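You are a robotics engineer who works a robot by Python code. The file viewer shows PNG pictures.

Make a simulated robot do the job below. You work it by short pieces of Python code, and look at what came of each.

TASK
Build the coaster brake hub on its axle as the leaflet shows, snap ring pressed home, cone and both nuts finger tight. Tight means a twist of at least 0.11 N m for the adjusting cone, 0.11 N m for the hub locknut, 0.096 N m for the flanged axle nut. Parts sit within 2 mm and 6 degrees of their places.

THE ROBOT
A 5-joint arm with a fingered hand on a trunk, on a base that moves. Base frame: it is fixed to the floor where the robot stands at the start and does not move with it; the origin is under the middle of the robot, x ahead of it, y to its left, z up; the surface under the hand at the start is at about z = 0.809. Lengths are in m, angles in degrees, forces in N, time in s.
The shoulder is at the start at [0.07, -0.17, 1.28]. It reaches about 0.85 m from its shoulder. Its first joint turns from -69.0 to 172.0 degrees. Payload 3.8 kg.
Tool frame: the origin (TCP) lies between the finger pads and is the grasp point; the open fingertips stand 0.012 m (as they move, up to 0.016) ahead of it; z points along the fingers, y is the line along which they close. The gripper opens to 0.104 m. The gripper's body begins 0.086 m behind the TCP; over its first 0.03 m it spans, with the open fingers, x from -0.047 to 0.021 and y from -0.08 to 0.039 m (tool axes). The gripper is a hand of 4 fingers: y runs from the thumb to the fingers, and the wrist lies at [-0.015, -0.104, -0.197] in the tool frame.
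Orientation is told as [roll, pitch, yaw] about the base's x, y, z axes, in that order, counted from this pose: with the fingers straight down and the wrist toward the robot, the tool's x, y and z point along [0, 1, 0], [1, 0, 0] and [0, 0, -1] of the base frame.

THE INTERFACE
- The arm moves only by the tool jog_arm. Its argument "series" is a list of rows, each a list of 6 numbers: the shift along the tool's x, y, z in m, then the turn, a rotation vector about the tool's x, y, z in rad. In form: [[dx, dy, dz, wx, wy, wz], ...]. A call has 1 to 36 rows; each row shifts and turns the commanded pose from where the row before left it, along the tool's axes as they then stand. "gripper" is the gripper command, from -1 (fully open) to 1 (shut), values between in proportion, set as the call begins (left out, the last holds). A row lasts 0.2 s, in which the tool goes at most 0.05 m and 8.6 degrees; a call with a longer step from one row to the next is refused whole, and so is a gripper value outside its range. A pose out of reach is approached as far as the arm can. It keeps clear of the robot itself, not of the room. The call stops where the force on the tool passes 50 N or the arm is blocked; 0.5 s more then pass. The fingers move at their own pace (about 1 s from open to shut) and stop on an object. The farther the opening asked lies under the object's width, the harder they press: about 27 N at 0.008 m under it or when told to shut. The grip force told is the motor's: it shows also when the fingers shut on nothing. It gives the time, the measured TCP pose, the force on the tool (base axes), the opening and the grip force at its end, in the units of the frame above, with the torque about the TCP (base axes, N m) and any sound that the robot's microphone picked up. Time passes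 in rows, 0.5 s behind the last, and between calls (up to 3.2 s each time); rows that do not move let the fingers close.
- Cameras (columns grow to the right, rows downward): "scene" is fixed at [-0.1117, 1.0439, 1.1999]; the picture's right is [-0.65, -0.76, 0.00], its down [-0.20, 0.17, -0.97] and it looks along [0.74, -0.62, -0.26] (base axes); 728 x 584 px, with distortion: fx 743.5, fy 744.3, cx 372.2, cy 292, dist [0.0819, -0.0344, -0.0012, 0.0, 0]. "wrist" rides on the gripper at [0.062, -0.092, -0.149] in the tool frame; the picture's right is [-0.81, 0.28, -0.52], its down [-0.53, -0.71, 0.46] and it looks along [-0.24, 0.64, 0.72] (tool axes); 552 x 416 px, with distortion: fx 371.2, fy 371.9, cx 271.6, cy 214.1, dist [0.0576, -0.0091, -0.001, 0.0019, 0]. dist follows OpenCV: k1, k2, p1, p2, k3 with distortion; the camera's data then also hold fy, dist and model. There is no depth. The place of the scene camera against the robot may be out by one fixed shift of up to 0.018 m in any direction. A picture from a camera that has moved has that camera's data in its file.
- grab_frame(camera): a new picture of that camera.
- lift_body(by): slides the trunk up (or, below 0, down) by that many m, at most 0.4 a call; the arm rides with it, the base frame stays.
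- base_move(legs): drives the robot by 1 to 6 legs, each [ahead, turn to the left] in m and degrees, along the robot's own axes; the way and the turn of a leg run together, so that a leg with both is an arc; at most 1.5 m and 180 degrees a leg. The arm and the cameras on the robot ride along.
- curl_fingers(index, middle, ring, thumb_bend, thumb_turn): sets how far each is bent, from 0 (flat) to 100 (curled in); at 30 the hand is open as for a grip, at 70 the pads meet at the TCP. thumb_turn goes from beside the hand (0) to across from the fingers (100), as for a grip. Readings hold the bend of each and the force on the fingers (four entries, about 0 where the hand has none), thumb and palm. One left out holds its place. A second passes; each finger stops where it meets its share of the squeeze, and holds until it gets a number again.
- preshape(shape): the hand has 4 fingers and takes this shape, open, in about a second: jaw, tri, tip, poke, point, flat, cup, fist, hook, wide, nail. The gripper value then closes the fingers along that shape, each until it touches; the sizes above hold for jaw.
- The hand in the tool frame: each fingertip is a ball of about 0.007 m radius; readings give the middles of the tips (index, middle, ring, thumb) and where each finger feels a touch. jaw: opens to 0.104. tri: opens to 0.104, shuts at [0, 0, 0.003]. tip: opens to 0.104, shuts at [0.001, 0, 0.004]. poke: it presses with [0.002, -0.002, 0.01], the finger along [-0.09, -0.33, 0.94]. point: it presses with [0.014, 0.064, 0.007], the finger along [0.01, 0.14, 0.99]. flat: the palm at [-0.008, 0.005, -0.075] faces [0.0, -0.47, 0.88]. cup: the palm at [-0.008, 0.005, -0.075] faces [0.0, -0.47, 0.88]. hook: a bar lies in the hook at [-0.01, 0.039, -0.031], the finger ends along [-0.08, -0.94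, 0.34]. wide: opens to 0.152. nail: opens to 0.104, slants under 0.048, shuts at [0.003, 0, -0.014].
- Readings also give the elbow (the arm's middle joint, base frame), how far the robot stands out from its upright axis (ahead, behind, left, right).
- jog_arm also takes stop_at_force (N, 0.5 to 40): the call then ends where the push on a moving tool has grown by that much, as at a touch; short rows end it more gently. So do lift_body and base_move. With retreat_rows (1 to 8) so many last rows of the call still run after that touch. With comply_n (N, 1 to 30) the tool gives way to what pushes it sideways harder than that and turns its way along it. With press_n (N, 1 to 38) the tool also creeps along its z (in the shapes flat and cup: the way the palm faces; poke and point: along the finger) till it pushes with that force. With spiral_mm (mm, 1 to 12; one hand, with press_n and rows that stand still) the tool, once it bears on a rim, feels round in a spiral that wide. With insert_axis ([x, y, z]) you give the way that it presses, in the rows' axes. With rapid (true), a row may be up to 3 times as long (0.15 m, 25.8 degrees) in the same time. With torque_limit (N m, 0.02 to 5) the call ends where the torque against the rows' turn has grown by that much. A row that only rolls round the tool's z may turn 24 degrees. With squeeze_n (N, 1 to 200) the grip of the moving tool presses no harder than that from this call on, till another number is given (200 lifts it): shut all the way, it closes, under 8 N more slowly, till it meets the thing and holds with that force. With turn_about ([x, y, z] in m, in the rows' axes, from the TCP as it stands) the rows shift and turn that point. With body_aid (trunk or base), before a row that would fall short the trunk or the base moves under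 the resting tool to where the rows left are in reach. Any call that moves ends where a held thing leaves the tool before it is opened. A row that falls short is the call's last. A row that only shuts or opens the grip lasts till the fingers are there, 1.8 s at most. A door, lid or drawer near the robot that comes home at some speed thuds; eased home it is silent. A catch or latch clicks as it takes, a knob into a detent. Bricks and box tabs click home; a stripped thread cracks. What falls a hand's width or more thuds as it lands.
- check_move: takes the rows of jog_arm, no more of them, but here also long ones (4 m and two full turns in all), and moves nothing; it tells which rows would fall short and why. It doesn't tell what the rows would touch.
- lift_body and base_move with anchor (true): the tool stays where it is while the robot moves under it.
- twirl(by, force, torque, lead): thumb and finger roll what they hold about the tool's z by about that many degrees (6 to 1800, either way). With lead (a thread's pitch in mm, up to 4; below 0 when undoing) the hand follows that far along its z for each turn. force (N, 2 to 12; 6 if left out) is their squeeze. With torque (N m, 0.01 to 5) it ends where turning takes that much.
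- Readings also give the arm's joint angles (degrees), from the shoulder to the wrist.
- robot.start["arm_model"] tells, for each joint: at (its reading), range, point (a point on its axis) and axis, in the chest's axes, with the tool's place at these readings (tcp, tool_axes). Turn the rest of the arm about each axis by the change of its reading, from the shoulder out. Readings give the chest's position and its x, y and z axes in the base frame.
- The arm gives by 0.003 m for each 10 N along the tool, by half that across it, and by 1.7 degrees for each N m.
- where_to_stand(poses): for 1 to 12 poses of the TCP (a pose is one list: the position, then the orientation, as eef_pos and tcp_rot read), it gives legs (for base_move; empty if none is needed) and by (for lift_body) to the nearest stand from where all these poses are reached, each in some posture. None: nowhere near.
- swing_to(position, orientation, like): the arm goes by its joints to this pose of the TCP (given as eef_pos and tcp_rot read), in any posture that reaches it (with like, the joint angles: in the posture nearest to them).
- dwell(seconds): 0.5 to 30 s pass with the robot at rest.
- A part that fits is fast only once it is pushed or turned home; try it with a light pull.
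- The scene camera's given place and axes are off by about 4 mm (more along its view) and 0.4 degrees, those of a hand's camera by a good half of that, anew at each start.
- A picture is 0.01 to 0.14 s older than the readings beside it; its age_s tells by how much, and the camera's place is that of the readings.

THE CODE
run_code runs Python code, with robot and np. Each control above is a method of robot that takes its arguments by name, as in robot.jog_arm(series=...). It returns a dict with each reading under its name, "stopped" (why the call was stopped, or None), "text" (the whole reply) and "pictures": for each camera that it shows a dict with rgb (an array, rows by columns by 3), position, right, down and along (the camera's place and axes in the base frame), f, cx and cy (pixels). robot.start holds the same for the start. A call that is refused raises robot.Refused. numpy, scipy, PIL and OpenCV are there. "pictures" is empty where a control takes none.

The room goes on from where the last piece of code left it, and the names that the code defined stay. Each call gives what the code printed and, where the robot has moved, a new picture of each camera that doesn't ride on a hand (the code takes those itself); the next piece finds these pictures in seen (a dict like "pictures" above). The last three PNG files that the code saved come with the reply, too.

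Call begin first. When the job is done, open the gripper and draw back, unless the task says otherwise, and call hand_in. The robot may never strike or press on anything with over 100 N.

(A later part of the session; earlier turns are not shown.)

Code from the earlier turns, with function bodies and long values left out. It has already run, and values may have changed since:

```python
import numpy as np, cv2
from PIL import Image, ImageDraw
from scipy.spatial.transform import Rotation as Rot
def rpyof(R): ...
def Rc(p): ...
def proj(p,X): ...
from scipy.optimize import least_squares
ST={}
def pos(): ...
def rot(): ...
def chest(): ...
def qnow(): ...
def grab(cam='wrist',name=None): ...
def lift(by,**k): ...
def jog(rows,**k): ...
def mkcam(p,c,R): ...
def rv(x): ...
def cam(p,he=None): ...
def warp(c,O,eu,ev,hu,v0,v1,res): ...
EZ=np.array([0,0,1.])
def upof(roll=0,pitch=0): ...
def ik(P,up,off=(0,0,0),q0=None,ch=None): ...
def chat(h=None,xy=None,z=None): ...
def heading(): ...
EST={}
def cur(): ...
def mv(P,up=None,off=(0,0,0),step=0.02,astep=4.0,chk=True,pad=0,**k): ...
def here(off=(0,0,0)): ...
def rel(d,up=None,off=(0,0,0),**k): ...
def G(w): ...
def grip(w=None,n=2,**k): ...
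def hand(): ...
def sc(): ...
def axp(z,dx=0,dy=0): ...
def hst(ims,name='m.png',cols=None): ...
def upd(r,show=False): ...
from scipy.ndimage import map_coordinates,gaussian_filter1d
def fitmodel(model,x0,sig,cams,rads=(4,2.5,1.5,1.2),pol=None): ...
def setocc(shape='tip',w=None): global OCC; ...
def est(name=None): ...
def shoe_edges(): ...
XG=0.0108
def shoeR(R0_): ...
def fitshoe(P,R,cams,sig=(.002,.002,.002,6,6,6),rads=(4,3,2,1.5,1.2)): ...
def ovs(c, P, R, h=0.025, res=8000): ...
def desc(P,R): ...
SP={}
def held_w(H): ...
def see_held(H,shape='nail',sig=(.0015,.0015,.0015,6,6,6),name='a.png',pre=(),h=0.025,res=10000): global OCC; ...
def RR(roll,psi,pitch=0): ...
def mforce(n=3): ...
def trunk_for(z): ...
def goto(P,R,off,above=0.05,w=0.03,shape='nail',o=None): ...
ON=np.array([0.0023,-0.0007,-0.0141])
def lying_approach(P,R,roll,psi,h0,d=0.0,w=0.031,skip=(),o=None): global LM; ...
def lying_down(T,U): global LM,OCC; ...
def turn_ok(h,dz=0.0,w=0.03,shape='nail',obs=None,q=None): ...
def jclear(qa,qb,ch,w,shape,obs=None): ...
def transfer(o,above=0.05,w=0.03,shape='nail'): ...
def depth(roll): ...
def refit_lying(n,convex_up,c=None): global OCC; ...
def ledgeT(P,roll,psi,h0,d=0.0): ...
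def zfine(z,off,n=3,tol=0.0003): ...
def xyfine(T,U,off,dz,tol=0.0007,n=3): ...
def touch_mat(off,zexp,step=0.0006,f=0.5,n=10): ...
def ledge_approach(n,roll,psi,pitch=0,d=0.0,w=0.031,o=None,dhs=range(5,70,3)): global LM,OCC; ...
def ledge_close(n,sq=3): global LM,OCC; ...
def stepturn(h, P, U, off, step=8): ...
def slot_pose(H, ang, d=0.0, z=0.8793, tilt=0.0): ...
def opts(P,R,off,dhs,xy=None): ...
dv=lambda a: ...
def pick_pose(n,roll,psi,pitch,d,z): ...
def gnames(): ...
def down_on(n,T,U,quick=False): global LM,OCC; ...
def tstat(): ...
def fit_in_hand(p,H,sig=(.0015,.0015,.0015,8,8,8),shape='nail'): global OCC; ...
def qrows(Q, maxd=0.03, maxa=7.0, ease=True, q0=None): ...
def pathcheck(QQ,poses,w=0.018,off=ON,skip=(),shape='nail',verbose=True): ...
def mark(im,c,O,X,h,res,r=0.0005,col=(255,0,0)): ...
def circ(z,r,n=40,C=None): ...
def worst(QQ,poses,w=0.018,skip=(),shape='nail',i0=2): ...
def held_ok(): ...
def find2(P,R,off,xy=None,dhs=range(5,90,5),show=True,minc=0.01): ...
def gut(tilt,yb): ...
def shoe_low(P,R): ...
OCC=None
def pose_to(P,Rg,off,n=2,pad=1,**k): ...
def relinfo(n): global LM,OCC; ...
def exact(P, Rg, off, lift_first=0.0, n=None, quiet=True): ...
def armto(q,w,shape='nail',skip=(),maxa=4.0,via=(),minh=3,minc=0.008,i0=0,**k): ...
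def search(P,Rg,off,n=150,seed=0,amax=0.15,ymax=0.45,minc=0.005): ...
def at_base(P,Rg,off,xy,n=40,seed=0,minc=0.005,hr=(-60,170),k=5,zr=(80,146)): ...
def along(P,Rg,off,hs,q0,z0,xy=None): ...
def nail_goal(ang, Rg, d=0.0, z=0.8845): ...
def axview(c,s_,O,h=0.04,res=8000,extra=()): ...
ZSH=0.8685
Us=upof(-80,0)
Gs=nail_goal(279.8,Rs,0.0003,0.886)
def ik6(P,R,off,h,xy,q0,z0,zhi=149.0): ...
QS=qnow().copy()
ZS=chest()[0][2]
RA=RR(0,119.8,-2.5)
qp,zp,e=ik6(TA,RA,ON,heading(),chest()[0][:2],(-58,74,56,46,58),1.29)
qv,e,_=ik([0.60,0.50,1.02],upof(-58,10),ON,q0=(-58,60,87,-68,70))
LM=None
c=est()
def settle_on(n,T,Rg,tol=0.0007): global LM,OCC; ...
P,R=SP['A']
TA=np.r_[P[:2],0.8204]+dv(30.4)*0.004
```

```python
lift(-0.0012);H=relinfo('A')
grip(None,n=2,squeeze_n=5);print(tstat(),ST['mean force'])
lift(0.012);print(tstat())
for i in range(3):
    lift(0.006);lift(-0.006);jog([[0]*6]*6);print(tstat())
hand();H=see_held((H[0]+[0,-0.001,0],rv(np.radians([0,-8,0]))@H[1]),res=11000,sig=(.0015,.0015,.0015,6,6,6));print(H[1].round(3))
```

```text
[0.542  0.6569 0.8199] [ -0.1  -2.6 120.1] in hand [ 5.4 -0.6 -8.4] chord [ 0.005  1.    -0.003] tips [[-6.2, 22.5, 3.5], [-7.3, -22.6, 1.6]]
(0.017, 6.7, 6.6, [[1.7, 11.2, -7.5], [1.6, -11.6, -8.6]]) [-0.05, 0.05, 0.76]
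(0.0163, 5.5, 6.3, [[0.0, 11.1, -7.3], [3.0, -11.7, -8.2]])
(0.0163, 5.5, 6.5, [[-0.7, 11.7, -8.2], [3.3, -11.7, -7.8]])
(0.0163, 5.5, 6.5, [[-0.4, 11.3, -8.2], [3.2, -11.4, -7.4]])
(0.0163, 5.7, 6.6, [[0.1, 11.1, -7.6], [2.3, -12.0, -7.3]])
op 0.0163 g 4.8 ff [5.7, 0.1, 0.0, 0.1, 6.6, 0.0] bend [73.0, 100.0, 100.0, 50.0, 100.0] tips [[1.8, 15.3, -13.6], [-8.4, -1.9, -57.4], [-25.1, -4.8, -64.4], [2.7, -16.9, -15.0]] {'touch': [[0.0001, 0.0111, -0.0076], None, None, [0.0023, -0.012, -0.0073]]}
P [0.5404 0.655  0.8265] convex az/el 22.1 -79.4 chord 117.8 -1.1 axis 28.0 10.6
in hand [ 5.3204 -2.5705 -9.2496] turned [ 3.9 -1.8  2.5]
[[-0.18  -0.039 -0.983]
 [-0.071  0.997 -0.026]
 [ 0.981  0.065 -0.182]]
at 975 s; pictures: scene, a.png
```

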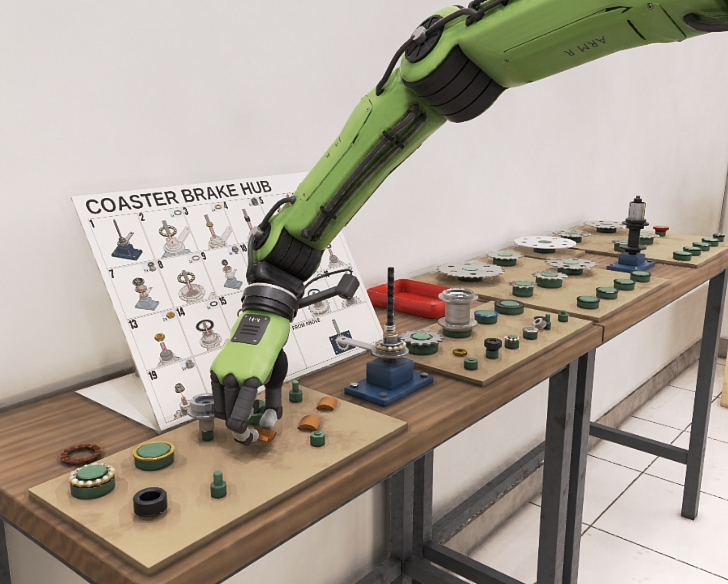

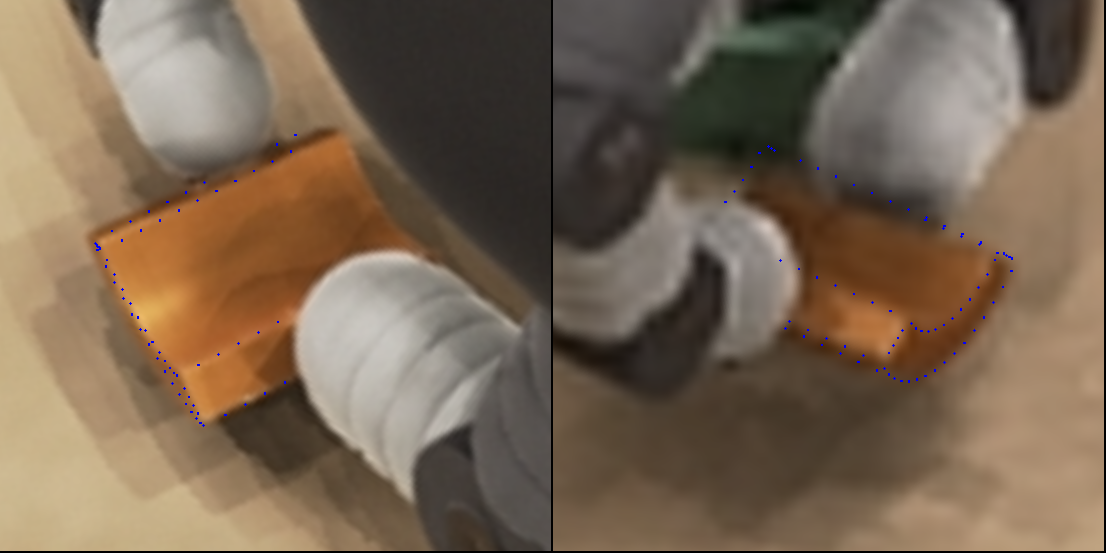

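```python
def orange(p):
    a=p['rgb'].astype(float);return ((a[...,0]-a[...,2])/(a[...,0]+1)>0.55)&((a[...,0]-a[...,1])/(a[...,0]+1)>0.2)
def fit_hold(H,yc=-0.0003,sig=(.0015,.0003,.0015,1.5,5,1.5),p=None,use_mask=True):
    # wrist picture only, in the tool frame
    global OCC
    p=grab() if p is None else p;cc=cam(p);t,Rt=cc['tcp'],cc['R'];OCC=None
    ct=mkcam(cc,Rt.T@(np.array(cc['position'])-t),Rt.T@np.c_[cc['right'],cc['down'],cc['along']])
    a=cc['rgb'].astype(float);sat=(a.max(2)-a.min(2))/(a.max(2)+8);M=orange(cc)
    Md=cv2.dilate(M.astype(np.uint8),np.ones((5,5)))>0
    base_=shoeR(H[1])
    def m(x,c_):
        X,Tn,N,w=base_(x,c_);uv=np.round(proj(c_,X)).astype(int);uv[:,0]=uv[:,0].clip(0,551);uv[:,1]=uv[:,1].clip(0,415)
        return X,Tn,N,w*(Md[uv[:,1],uv[:,0]] if use_mask else 1)
    x0=np.r_[H[0],0,0,0];x0[1]=yc;x=fitmodel(m,x0,sig,[ct],(3,2.5,2,1.5,1.2));H2=(x[:3],rv(np.radians(x[3:]))@H[1])
    print('hold',(H2[0]*1e3).round(1),'X',H2[1][:,0].round(3),'Z',H2[1][:,2].round(3))
    return H2,ovs(cc,t+Rt@H2[0],Rt@H2[1],0.022,16000)
Hp=(np.array([0.0045,-0.0003,-0.0067]),rv(np.radians([0,-10.5,0]))@np.array([[0,0,-1.],[0,1,0],[1,0,0]]));print(Hp[1].round(2))
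p=grab();H2,im=fit_hold(Hp,p=p);cc=cam(p)
hst([ovs(cc,cc['tcp']+cc['R']@Hp[0],cc['R']@Hp[1],0.022,16000),im],'a.png')
```

```text
[[-0.18  0.   -0.98]
 [ 0.    1.    0.  ]
 [ 0.98  0.   -0.18]]
hold [ 4.7 -0.4 -6.1] X [-0.119 -0.018  0.993] Z [-0.993 -0.019 -0.12 ]
at 975 s; pictures: a.png
```

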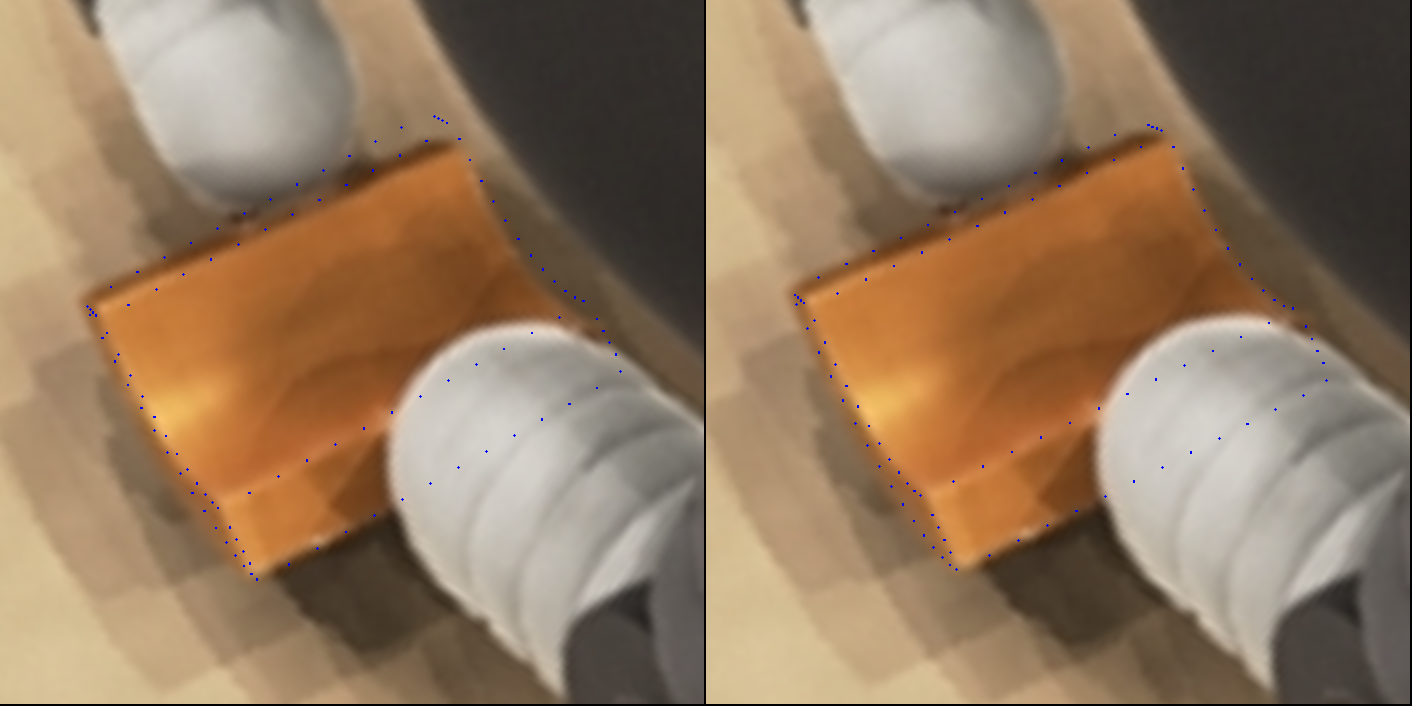

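```python
s_=sc();t,Rt=pos(),rot();ims=[]
for al in (-4,-8,-12):
    Hh=(np.array([0.0047,-0.0004,-0.0063]),rv(np.radians([0,al,0]))@np.array([[0,0,-1.],[0,1,0],[1,0,0]]))
    setocc('nail');P,R=fitshoe(t+Rt@Hh[0],Rt@Hh[1],[s_],(.002,.002,.002,0.1,0.1,0.1));print(al,((P-t-Rt@Hh[0])*1e3).round(1));OCC=None;ims.append(ovs(s_,P,R,0.018,16000))
hst(ims,'a.png')
```

```text
-4 [ 0.  -1.4  1.4]
-8 [ 0.3 -1.6  2. ]
-12 [ 0.3 -1.7  2.7]
at 975 s; pictures: a.png
```

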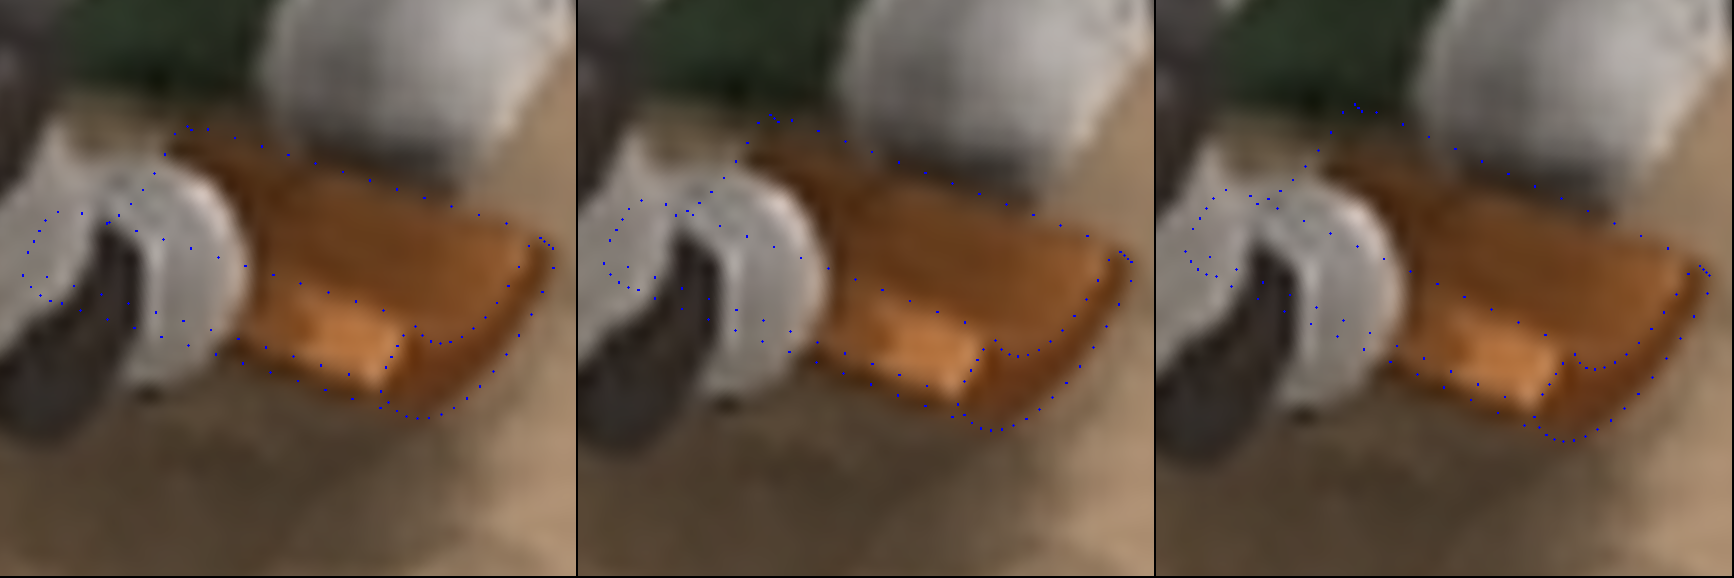

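```python
HA=(np.array([0.0047,-0.0004,-0.0063]),H2[1])
Rs=RR(-80,9.8);Us=upof(-80,0)
def seat(ang,d=0.0,dz=0.0): return axp(ZSH+0.01275+dz)+dv(ang)*(XG+d)
Ps=seat(279.8,0.001);qs,zs,e=ik6(Ps,Rs,HA[0],heading(),chest()[0][:2],QS,ZS);print(qs,zs,e,Ps+Rs@(ON-HA[0]),Gs)
qv,e,_=ik([0.612,0.51,1.0],upof(-58,12),ON,q0=(-50,55,80,-50,65),ch=chat(None,None,1.486));print(qv,e)
lift(1.41-chest()[0][2]);armto(qv,0.017,skip=('A',),minh=15,maxa=4);print(tstat())
assert held_ok();lift(1.486-chest()[0][2])
armto(qs,0.017,skip=('A',),minh=15,maxa=4);print(tstat());LM=None;c=est();print(c['n'],(here(HA[0])-Ps)*1e3,rpyof(c['R']))
H2,im=fit_hold(HA);hst([im]+axview(c,sc(),axp(0.985),h=0.044),'a.png',2)
```

```text
[-34.252   47.0319  64.0693 -99.071   58.4133] 1.3626913827029987 5.126542831841655e-10 [0.594  0.4151 0.885 ] [0.5944 0.4171 0.8869]
[-60.4666  63.4252  87.7058 -65.0327  68.4225] 4.4999998904176713e-08
rows 24 ((0.099, 'wrist-axle'), (17.4, 'index1', 'driver')) zmin 0.869
(0.0161, 7.2, 6.7, [[-0.7, 9.9, -8.0], [4.1, -12.8, -8.0]])
rows 14 ((0.094, 'wrist-axle'), (29.7, 'thumb0', 'axle')) zmin 0.996
(0.0157, 6.9, 6.4, [[-0.5, 9.5, -8.1], [3.6, -13.1, -8.2]])
0 [ -1.3708  -0.4996 121.295 ] [-79.7934   0.4257   9.6435]
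hold [ 4.7 -0.4 -6.3] X [-0.223 -0.     0.975] Z [-0.974 -0.026 -0.223]
at 987 s; pictures: scene, a.png
```

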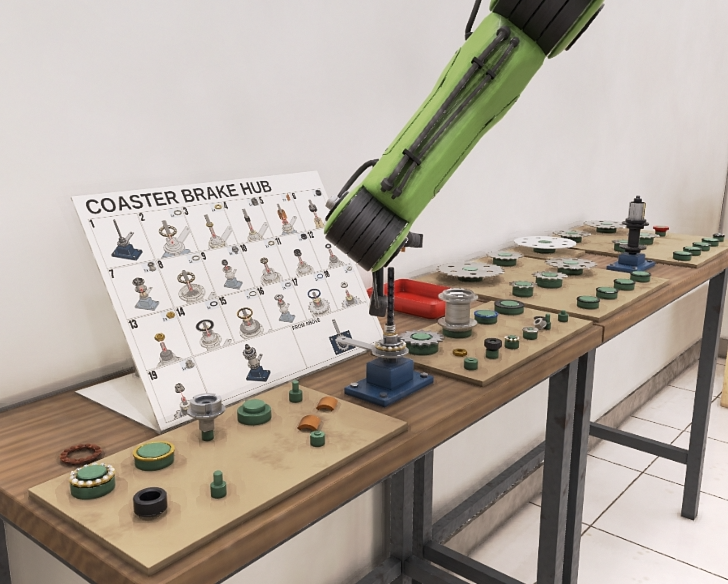

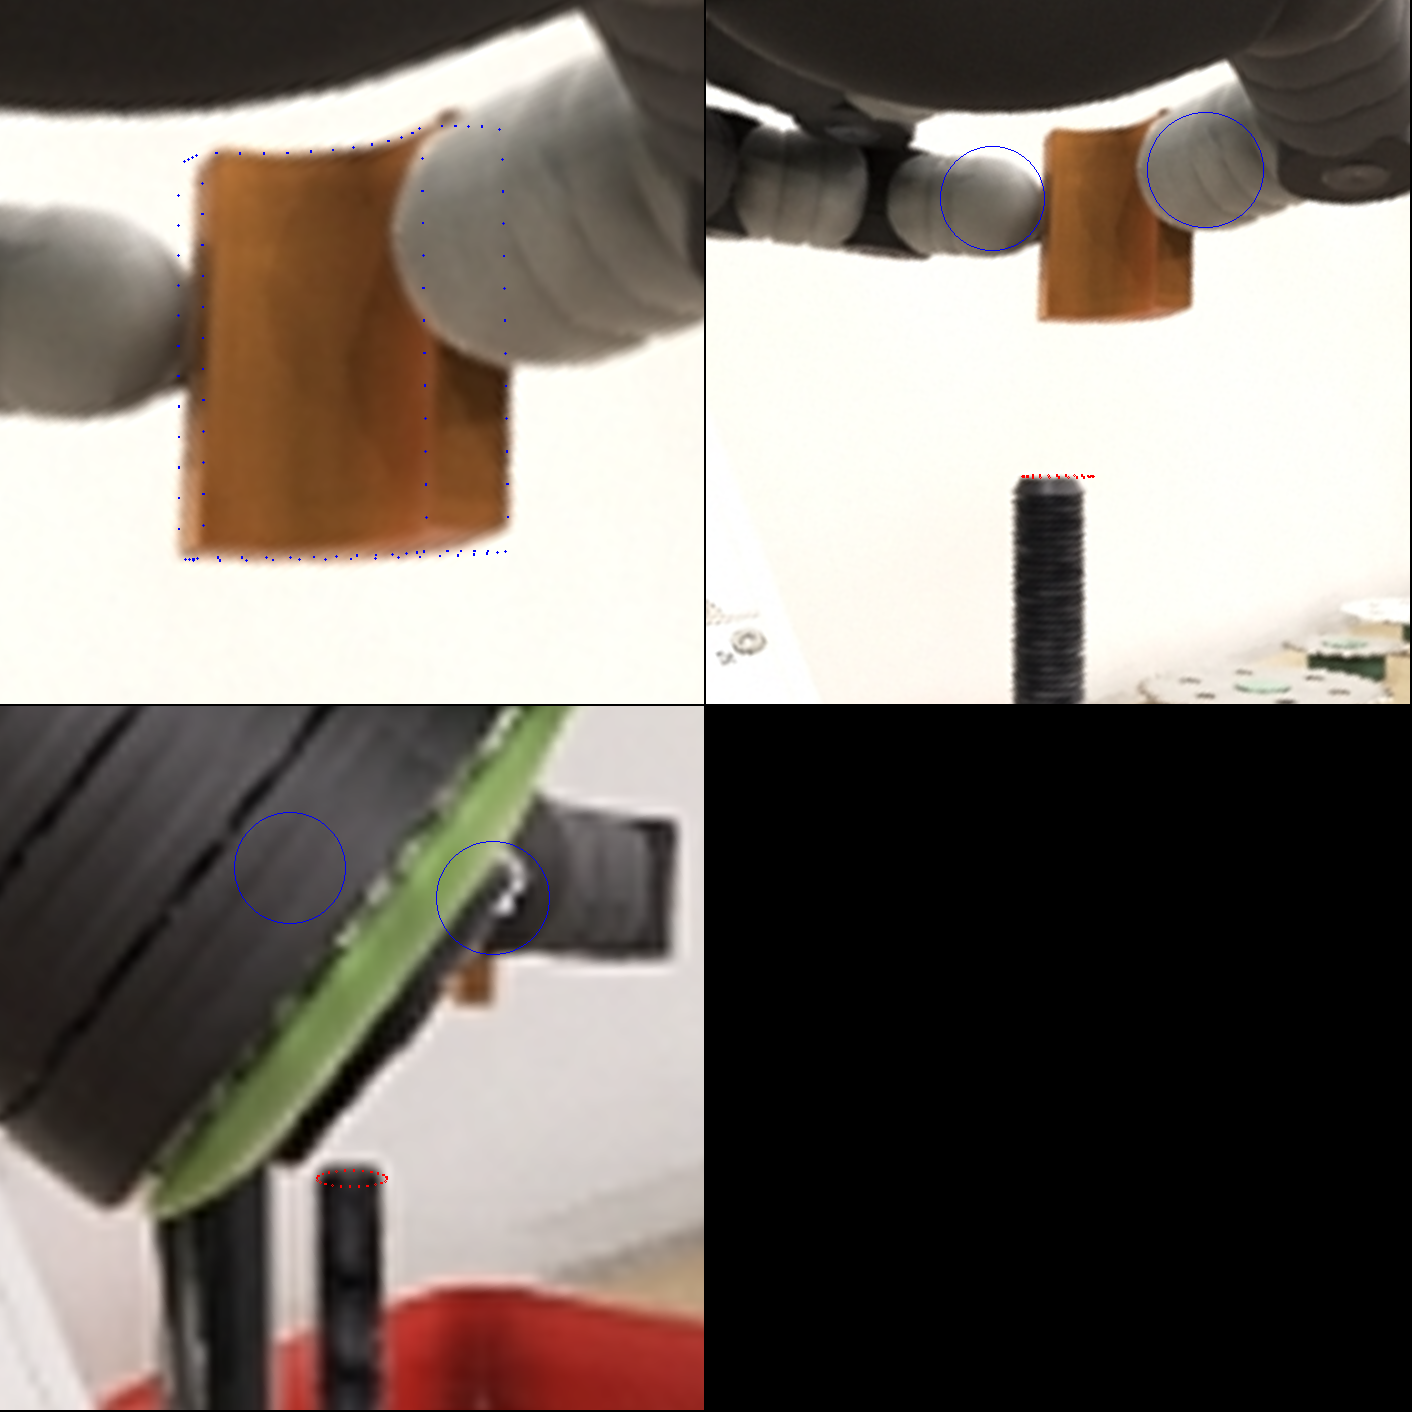

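```python
def unview(c,O,h,res,u,v):
    o=np.array(c['position']);f=O-o;f/=np.linalg.norm(f);eu=np.cross(f,EZ);eu/=np.linalg.norm(eu);ev=np.cross(eu,f);return O+eu*(u/res-h)+ev*(h-v/res)
def pnp_hold(cc,O,h,res,pts,H,sig=(.002,.0005,.002,3,8,3)):
    t,Rt=cc['tcp'],cc['R'];UV=np.array([proj(cc,unview(cc,O,h,res,u,v))[0] for _,(u,v) in pts]);M=np.array([m for m,_ in pts])*1e-3-[XG,0,0]
    def f(x):
        R=rv(np.radians(x[3:]))@H[1];X=t+(H[0]+x[:3]+M@R.T)@Rt.T;return np.r_[(proj(cc,X)-UV).ravel()/0.5,x/np.array(sig)]
    s=least_squares(f,np.zeros(6),x_scale=sig);H2=(H[0]+s.x[:3],rv(np.radians(s.x[3:]))@H[1]);print('res',s.fun[:-6].round(1),'hold',(H2[0]*1e3).round(1),'X',H2[1][:,0].round(3),'Z',H2[1][:,2].round(3));return H2
p=grab();cc=cam(p);O=cc['tcp']+cc['R']@H2[0]
pts=[((8.9,11.8,-12.75),(180,555)),((6,8,-12.75),(203,553)),((6,-8,-12.75),(433,527)),((8.9,-11.8,-12.75),(509,525)),((6,8,12.75),(215,148)),((6,-8,12.75),(447,108))]
H3=pnp_hold(cc,O,0.022,16000,pts,HA)
H4,im=fit_hold(H3,yc=H3[0][1],sig=(.001,.0005,.001,2,3,2),p=p)
hst([ovs(cc,cc['tcp']+cc['R']@H3[0],cc['R']@H3[1],0.022,16000),im],'a.png');print(tstat())
print(desc(*held_w(H3)),rpyof(slot_pose(H3,279.8)[1]))
```

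```text
res [-0.1 -0.5  2.   1.2  0.5  0.1 -1.5  0.5 -0.6  0.8 -0.1 -2.4] hold [ 4.4 -0.9 -6.1] X [-0.088  0.017  0.996] Z [-0.996  0.02  -0.088]
hold [ 4.9 -0.9 -6.5] X [-0.181 -0.008  0.983] Z [-0.983 -0.025 -0.181]
(0.0157, 6.9, 6.4, [[-0.5, 9.5, -8.1], [3.6, -13.1, -8.2]])
P [0.5936 0.4072 1.0028] convex az/el -79.4 -5.2 chord 10.7 -1.5 axis -63.6 84.6 [-84.9542  -1.1322   8.8431]
at 987 s; pictures: a.png
```

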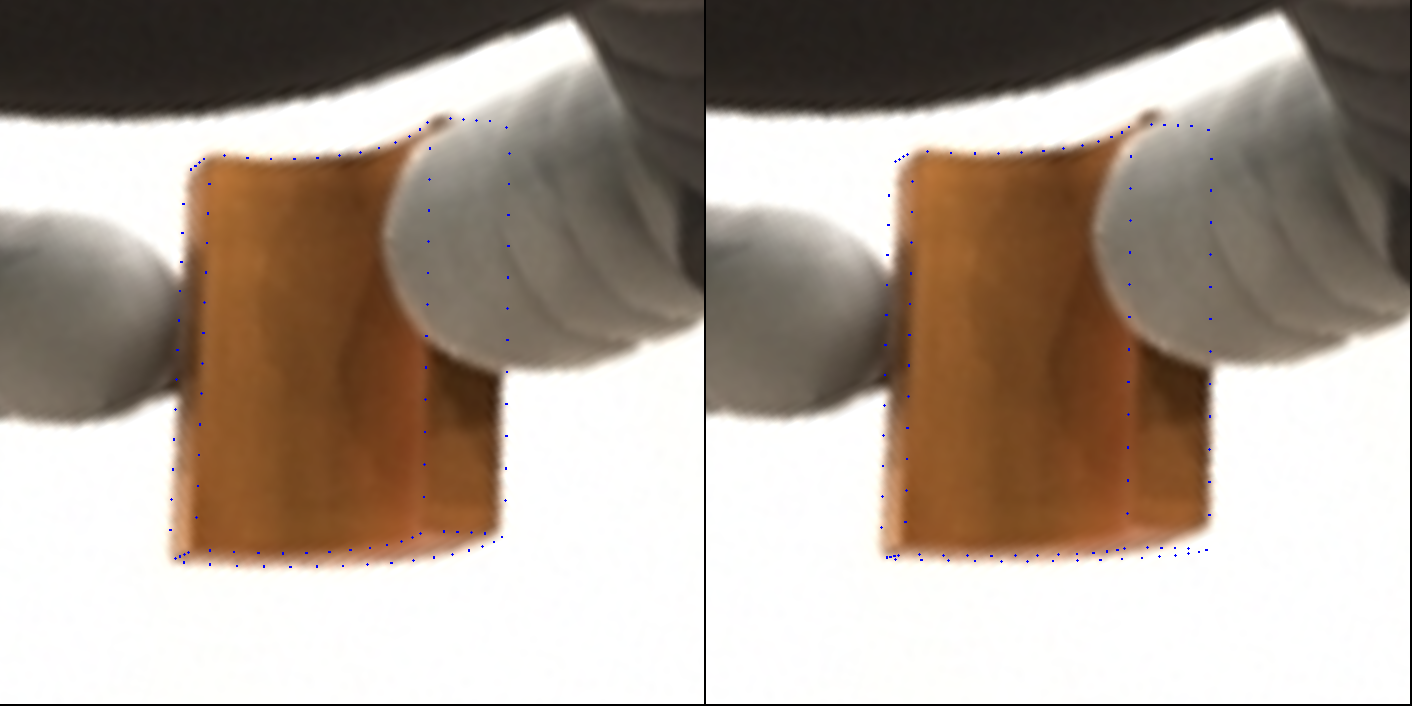

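```python
HA=H3;Rs=RR(-82,9.3,-1.2);Us=upof(-82,-1.2)
Ps=seat(279.8,0.0016);LM=None;c=est();dz=here(HA[0])[2]-Ps[2]
exact(Ps+[0,0,dz],Rs,HA[0],quiet=False)
def rtz(P,ang): return ((np.array(P)-seat(ang))@np.c_[dv(ang),dv(ang+90),EZ]*1e3).round(1)
c=est();print(c['n'],rtz(here(HA[0]),279.8),rpyof(c['R']).round(1))
lift(0.975-here(HA[0])[2],stop_at_force=2);c=xyfine(Ps,Us,HA[0],0);print(rtz(here(HA[0]),279.8))
r=lift(0.95-here(HA[0])[2],stop_at_force=2);c=est();print(c['n'],rtz(here(HA[0]),279.8),rtz(pos()+rot()@HA[0],279.8),tstat(),ST['finger forces'])
hst(axview(c,sc(),axp(0.955),h=0.03,res=14000)[:1],'a.png')
```

```text
dz -0.0169 [ -34.8   47.9   65.1 -101.9   58. ]
28 [  2.5   1.4 123.6] [-81.9  -1.6   9.2]
xy err [ 0.5 -0.6] rpy [-82.   -1.    9.1] n 0
[ 0.9 -0.4 91.8]
0 [ 0.9 -0.4 68.6] [ 0.9 -0.9 68.7] (0.0158, 6.5, 7.0, [[1.2, 10.1, -7.6], [3.7, -11.4, -8.0]]) [6.5, 0.1, 0.0, 0.0, 7.0, 0.0]
at 994 s; pictures: scene, a.png
```

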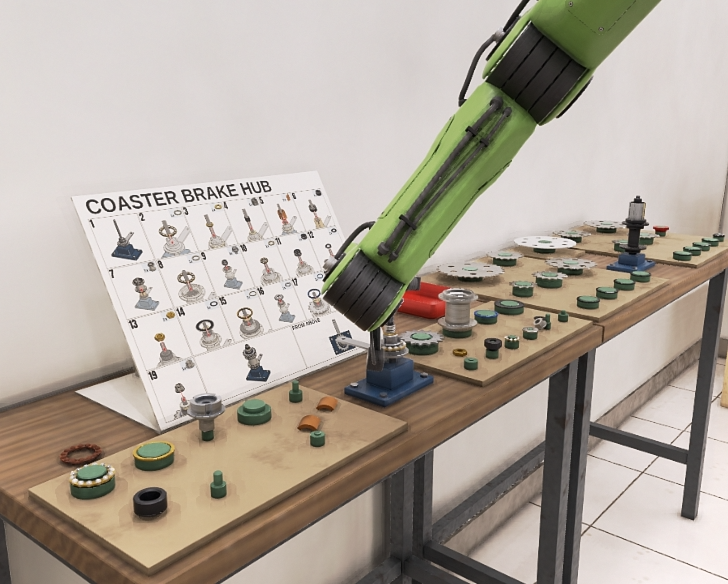

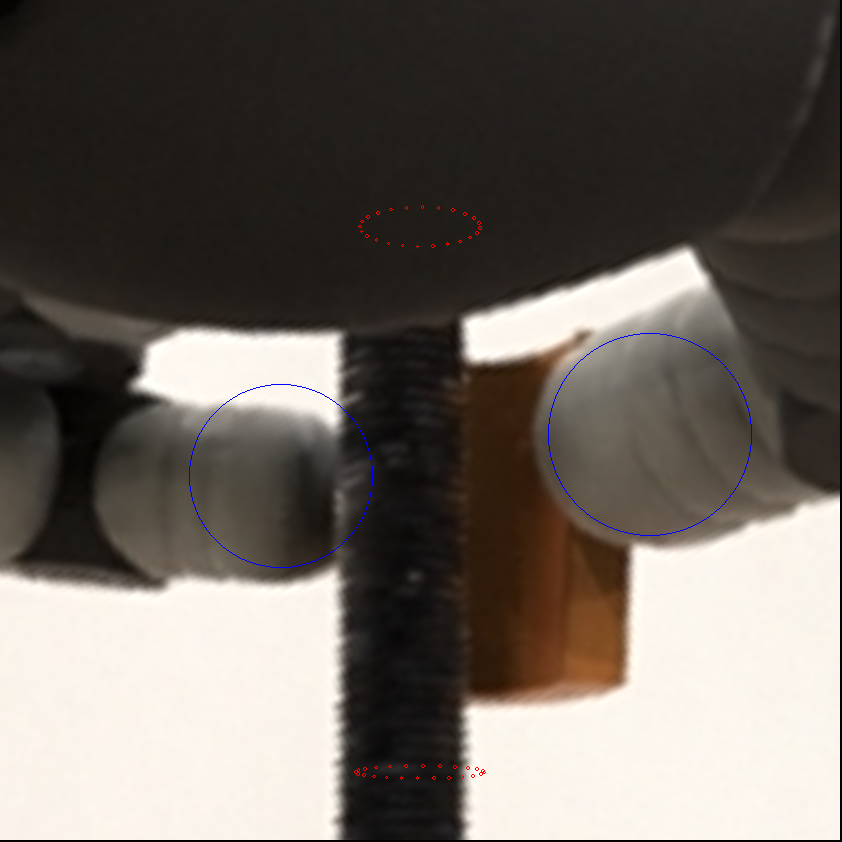

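```python
def axle_offset(c,z0,z1):
    O=axp((z0+z1)/2);o=np.array(c['position']);f=O-o;f[2]=0;f/=np.linalg.norm(f);eu=np.cross(f,EZ)
    im=warp(c,O,eu,EZ,0.010,-(z1-z0)/2,(z1-z0)/2,10000).astype(float).max(2);pr=gaussian_filter1d(np.median(im,0),2);g=np.gradient(pr)
    a=np.argmin(g[20:95])+20;b=np.argmax(g[105:180])+105;return eu,((a+b)/2+0.5-100)/10000,(b-a)/10000
def shiftest(c,d):
    c2=mkcam(c,np.array(c['position'])+d,np.c_[c['right'],c['down'],c['along']]);c2.update(tcp=c['tcp']+d,R=c['R'],n=c['n']);EST['t']=c2['tcp'];return c2
def est_ax(z0,z1):
    c=est();eu,du,w=axle_offset(c,z0,z1);print('axle off',round(du*1e3,2),'w',round(w*1e3,2),'n',c['n']);assert abs(du)<0.004 and 0.0075<w<0.0098
    return shiftest(c,-eu*du)
for i in range(3):
    c=est_ax(0.90,0.925);e=rtz(here(HA[0]),279.8);print(e)
    if abs(e[0]-1.7)<0.6 and abs(e[1])<0.5:break
    mv(here(HA[0])+(dv(279.8)*(1.7-e[0])-dv(9.8)*e[1])*0.8e-3,Us,HA[0],pad=1,chk=False)
r=lift(-(e[2]-9)*1e-3,stop_at_force=1.5);c=est();print(rtz(here(HA[0]),279.8),tstat(),ST['finger forces'],ST['ft_force'])
def coneview(c,H=None,h=0.022,res=24000,zc=0.88):
    O=axp(zc);im=Image.fromarray(ovs(c,O,None,h,res));mark(im,c,O,np.vstack([circ(ZSH,0.0135,60),circ(0.8785,0.0099,60)]),h,res,0.00006)
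    if H is not None:
        P,R=c['tcp']+c['R']@H[0],c['R']@H[1];P0_,_,_,_=shoe_edges();mark(im,c,O,P+(P0_-[XG,0,0])@R.T,h,res,0.00006,(0,0,255))
    return np.array(im)
hst([coneview(c,HA)],'a.png')
```

```text
axle off -1.2 w 8.5 n 0
[ 1.5 -1.5 68.6]
axle off -0.4 w 8.5 n 0
[ 2.1 -0.5 68.3]
axle off -0.2 w 8.5 n 3
[ 1.7  0.8 69. ]
[0.3 0.6 9.2] (0.0158, 6.1, 7.3, [[1.6, 10.1, -8.8], [3.6, -13.0, -7.9]]) [6.1, 0.0, 0.0, 0.0, 7.3, 0.0] [-0.5, -0.1, 0.7]
at 1000 s; pictures: scene, a.png
```

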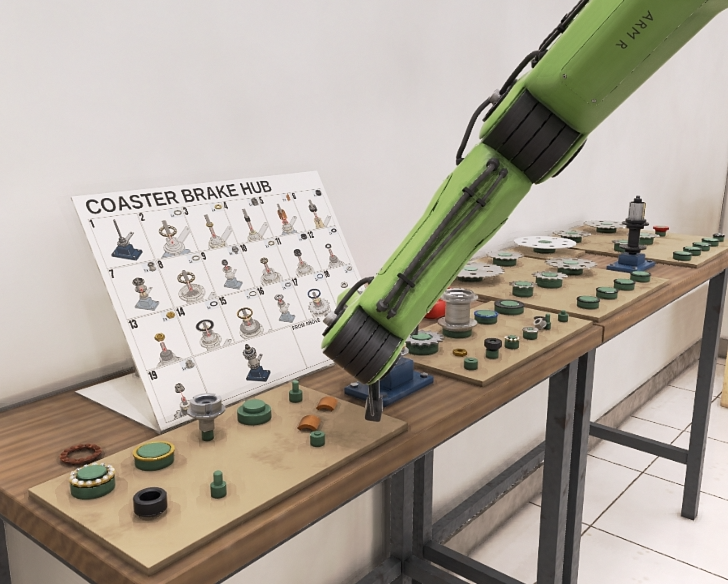

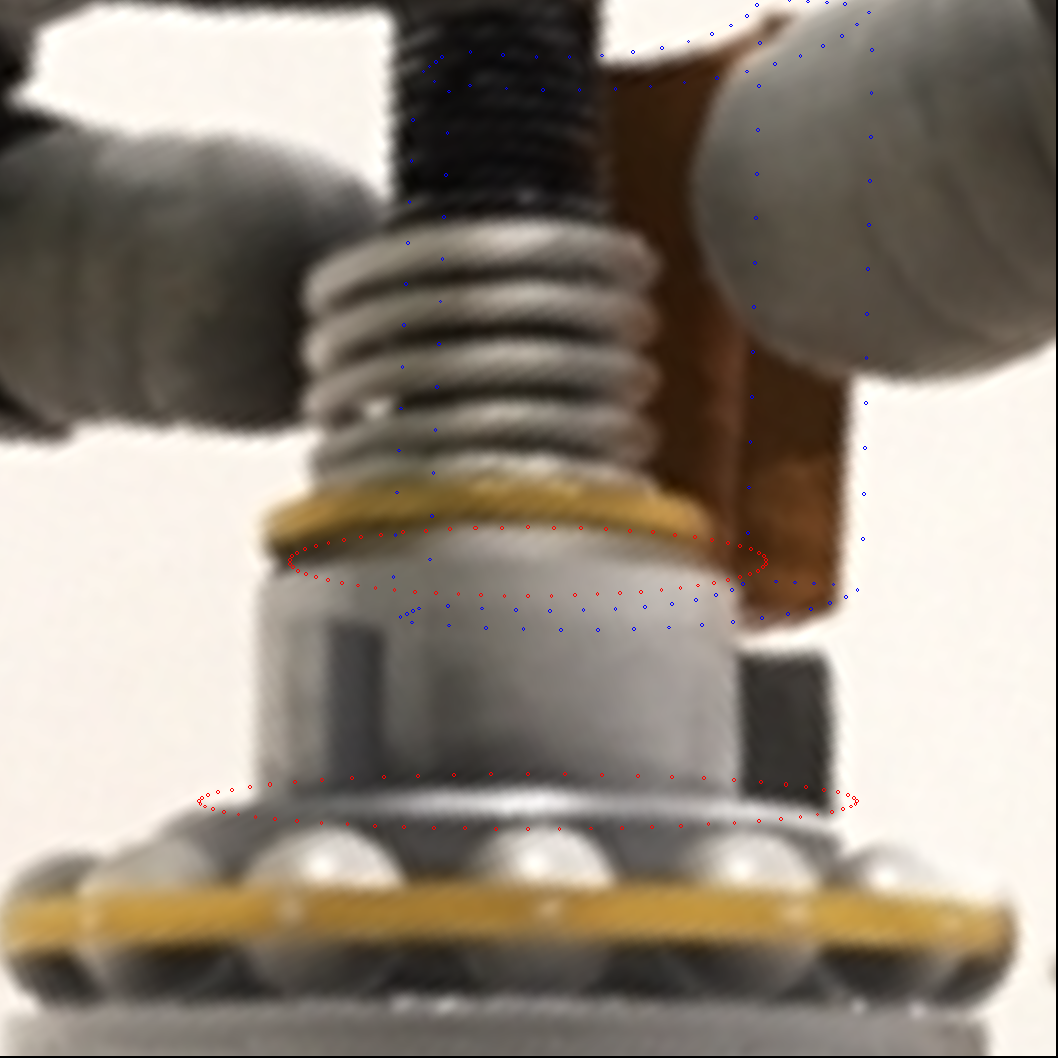

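```python
rel(dv(225)*0.0009,Us,HA[0],pad=1,chk=False);c=est();ims=[coneview(c,HA,res=16000)];f0=mforce(3);print(f0)
for k in range(8):
    lift(-0.0015 if k<4 else -0.0008);f=mforce(2)-f0;print(k,f.round(1),tstat())
    if abs(f[2])>1.5: break
c=est();print(rtz(here(HA[0]),279.8));ims.append(coneview(c,HA,res=16000));hst(ims,'a.png')
```

```text
[-0.02 -0.22 -0.05]
0 [ 0.2 -0.1 -0.2] (0.0158, 6.5, 7.2, [[0.9, 10.3, -8.2], [3.3, -11.4, -8.3]])
1 [ 0.2 -0.1  0.1] (0.0157, 6.6, 7.2, [[1.5, 9.7, -7.6], [2.5, -11.8, -7.8]])
2 [-0.   0.2 -0.1] (0.0157, 6.7, 7.1, [[1.1, 10.2, -7.2], [3.9, -11.9, -8.0]])
3 [-0.1  0.1 -0.3] (0.0157, 6.5, 7.2, [[1.1, 10.3, -7.5], [4.2, -11.7, -7.9]])
4 [ 0.1  0.3 -0.4] (0.0157, 6.6, 7.3, [[1.8, 10.4, -7.8], [3.2, -11.8, -7.9]])
5 [ 0.1  0.3 -0.2] (0.0157, 6.7, 7.1, [[1.3, 9.8, -7.9], [4.9, -12.3, -8.3]])
6 [0.6 0.5 1. ] (0.0157, 6.9, 7.3, [[1.2, 10.0, -8.2], [3.6, -11.5, -7.9]])
7 [0.5 0.3 1.8] (0.0157, 6.9, 7.4, [[0.9, 9.8, -7.8], [3.7, -12.5, -8.2]])
[ 2.1 -0.6  2.2]
at 1010 s; pictures: scene, a.png
```

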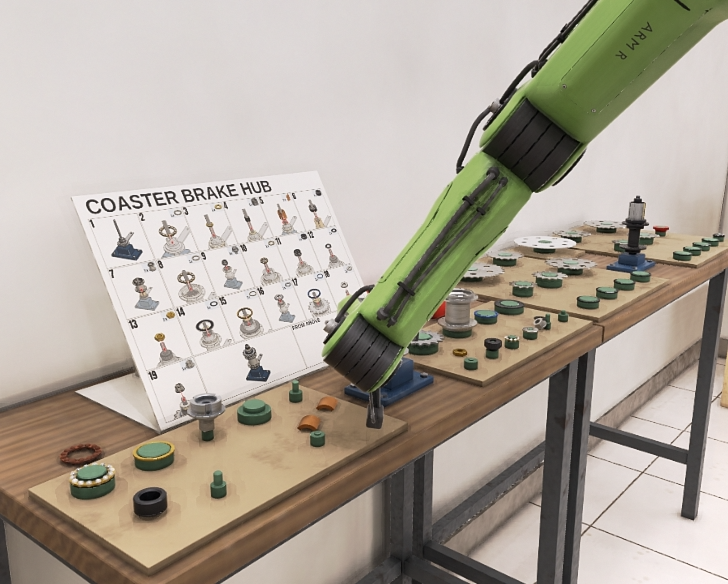

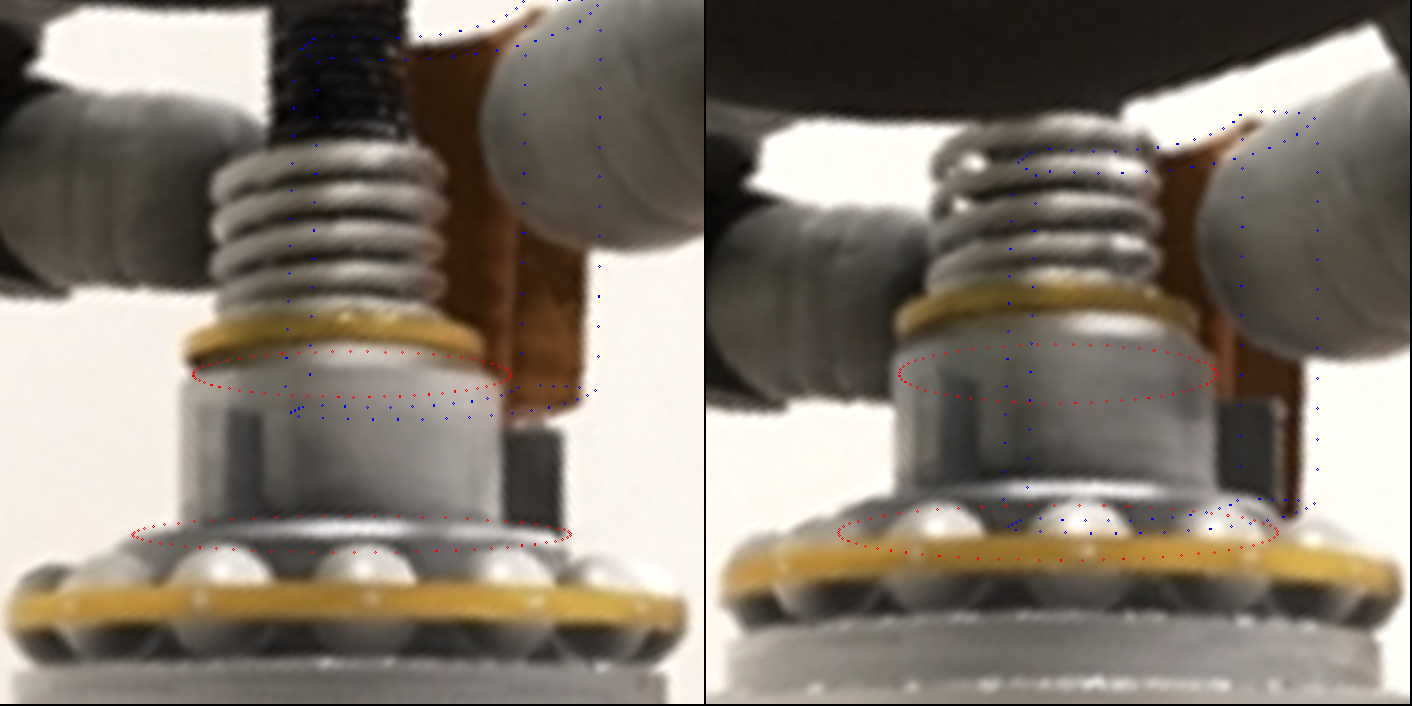

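```python
lift(0.0009);f1=mforce(3)-f0;print(f1.round(1))
for k in range(5):
    est();rel(dv(99.8)*0.0007,Us,HA[0],chk=False);f=mforce(3)-f0;print(k,(f@np.c_[dv(279.8),dv(9.8),EZ]).round(1),tstat())
    if f@dv(279.8)>0.9: break
c=est();print(rtz(here(HA[0]),279.8));hst([coneview(c,HA,res=20000)],'a.png')
```

```text
[0.3 0.1 2.7]
0 [1.1 0.9 2.8] (0.0154, 6.7, 7.6, [[0.8, 11.4, -8.2], [4.7, -12.1, -8.3]])
[ 1.1 -1.   1.5]
at 1012 s; pictures: scene, a.png
```

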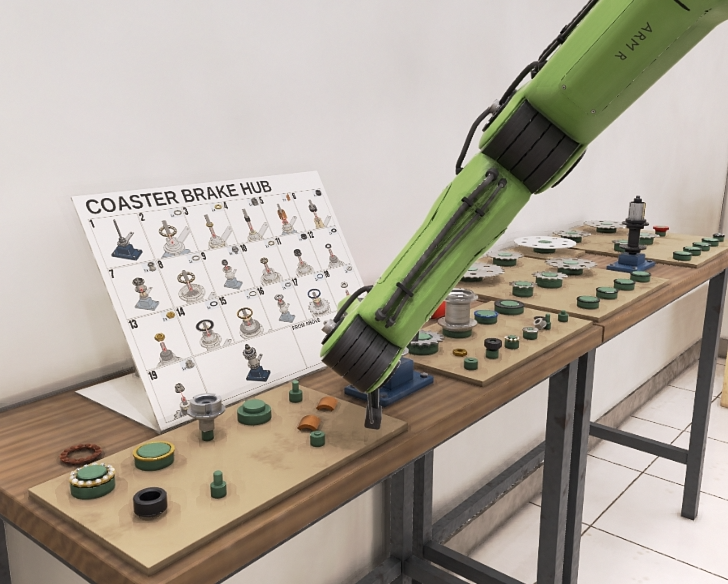

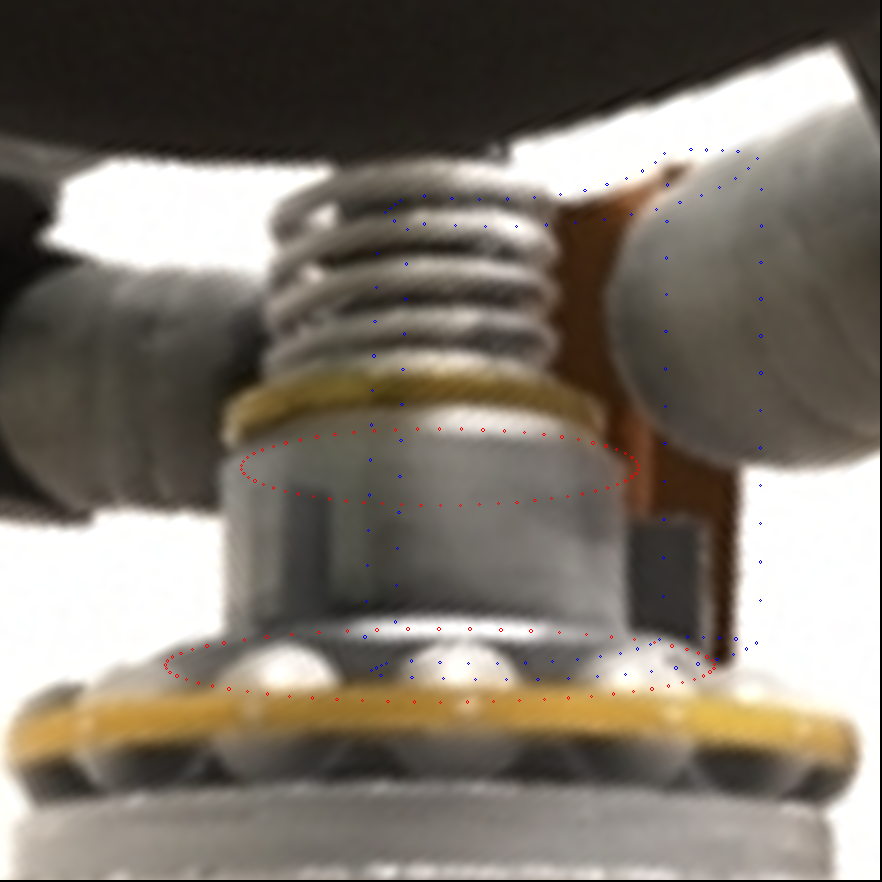

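```python
lift(0.0012);f1=mforce(3)-f0;print(f1.round(1))
if f1[2]>1: lift(0.0008);f1=mforce(3)-f0;print(f1.round(1))
for k in range(4):
    est();rel(dv(75)*0.0007,Us,HA[0],chk=False);f=mforce(3)-f0;print(k,(f@np.c_[dv(279.8),dv(9.8),EZ]).round(1),tstat())
    if f@dv(279.8)>0.9: break
c=est();print(rtz(here(HA[0]),279.8));hst([coneview(c,HA,res=20000)],'a.png')
```

```text
[-0.6 -0.7 -0.4]
0 [ 0.5 -0.4 -0.3] (0.0153, 6.5, 7.9, [[2.4, 10.0, -7.8], [5.6, -12.1, -7.7]])
1 [ 1.4 -0.8  0.2] (0.0154, 6.5, 8.8, [[2.1, 10.1, -7.2], [5.9, -12.9, -7.9]])
[ 0.5 -0.9  0.6]
at 1016 s; pictures: scene, a.png
```

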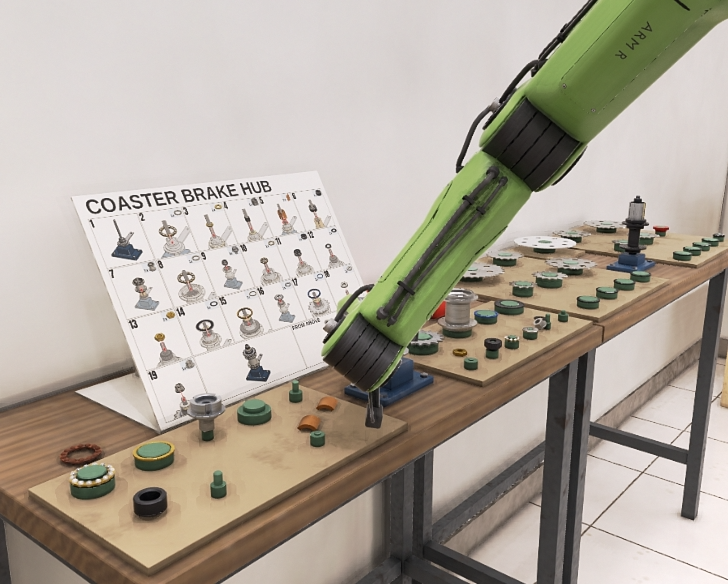

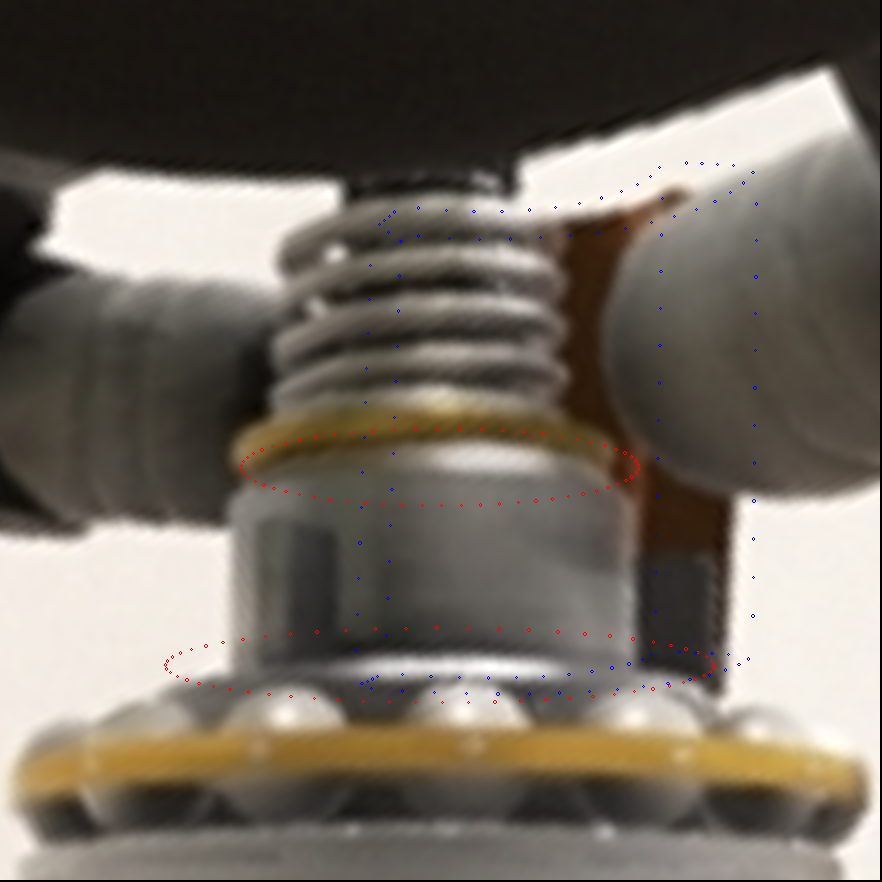

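```python
grip(0.029,n=3,squeeze_n=20);print(ST['finger forces']);upd(robot.curl_fingers(middle=99,ring=99));hand()
c=est();ims=[coneview(c,None,res=16000)]
r=lift(0.03,stop_at_force=2);c=est();print(ST['finger forces']);ims.append(coneview(c,None,res=16000))
if not r['stopped']:
    r=lift(0.06,stop_at_force=2)
    if not r['stopped']: lift(1.486-chest()[0][2])
c=est();s_=sc();ims+=[coneview(c,None,res=16000),coneview(s_,None,res=16000)];hst(ims,'a.png',2)
```

```text
[0.0, 0.0, 0.0, 0.0, 0.1, 0.1]
op 0.0296 g 0.0 ff [0.0, 0.0, 0.0, 0.0, 0.0, 0.0] bend [70.0, 99.0, 99.0, 50.0, 100.0] tips [[2.0, 22.0, -12.7], [-10.5, -8.0, -55.8], [-25.1, -10.3, -60.8], [2.2, -22.7, -15.3]] {}
[0.0, 0.0, 0.0, 0.0, 0.0, 0.0]
at 1026 s; pictures: scene, a.png
```

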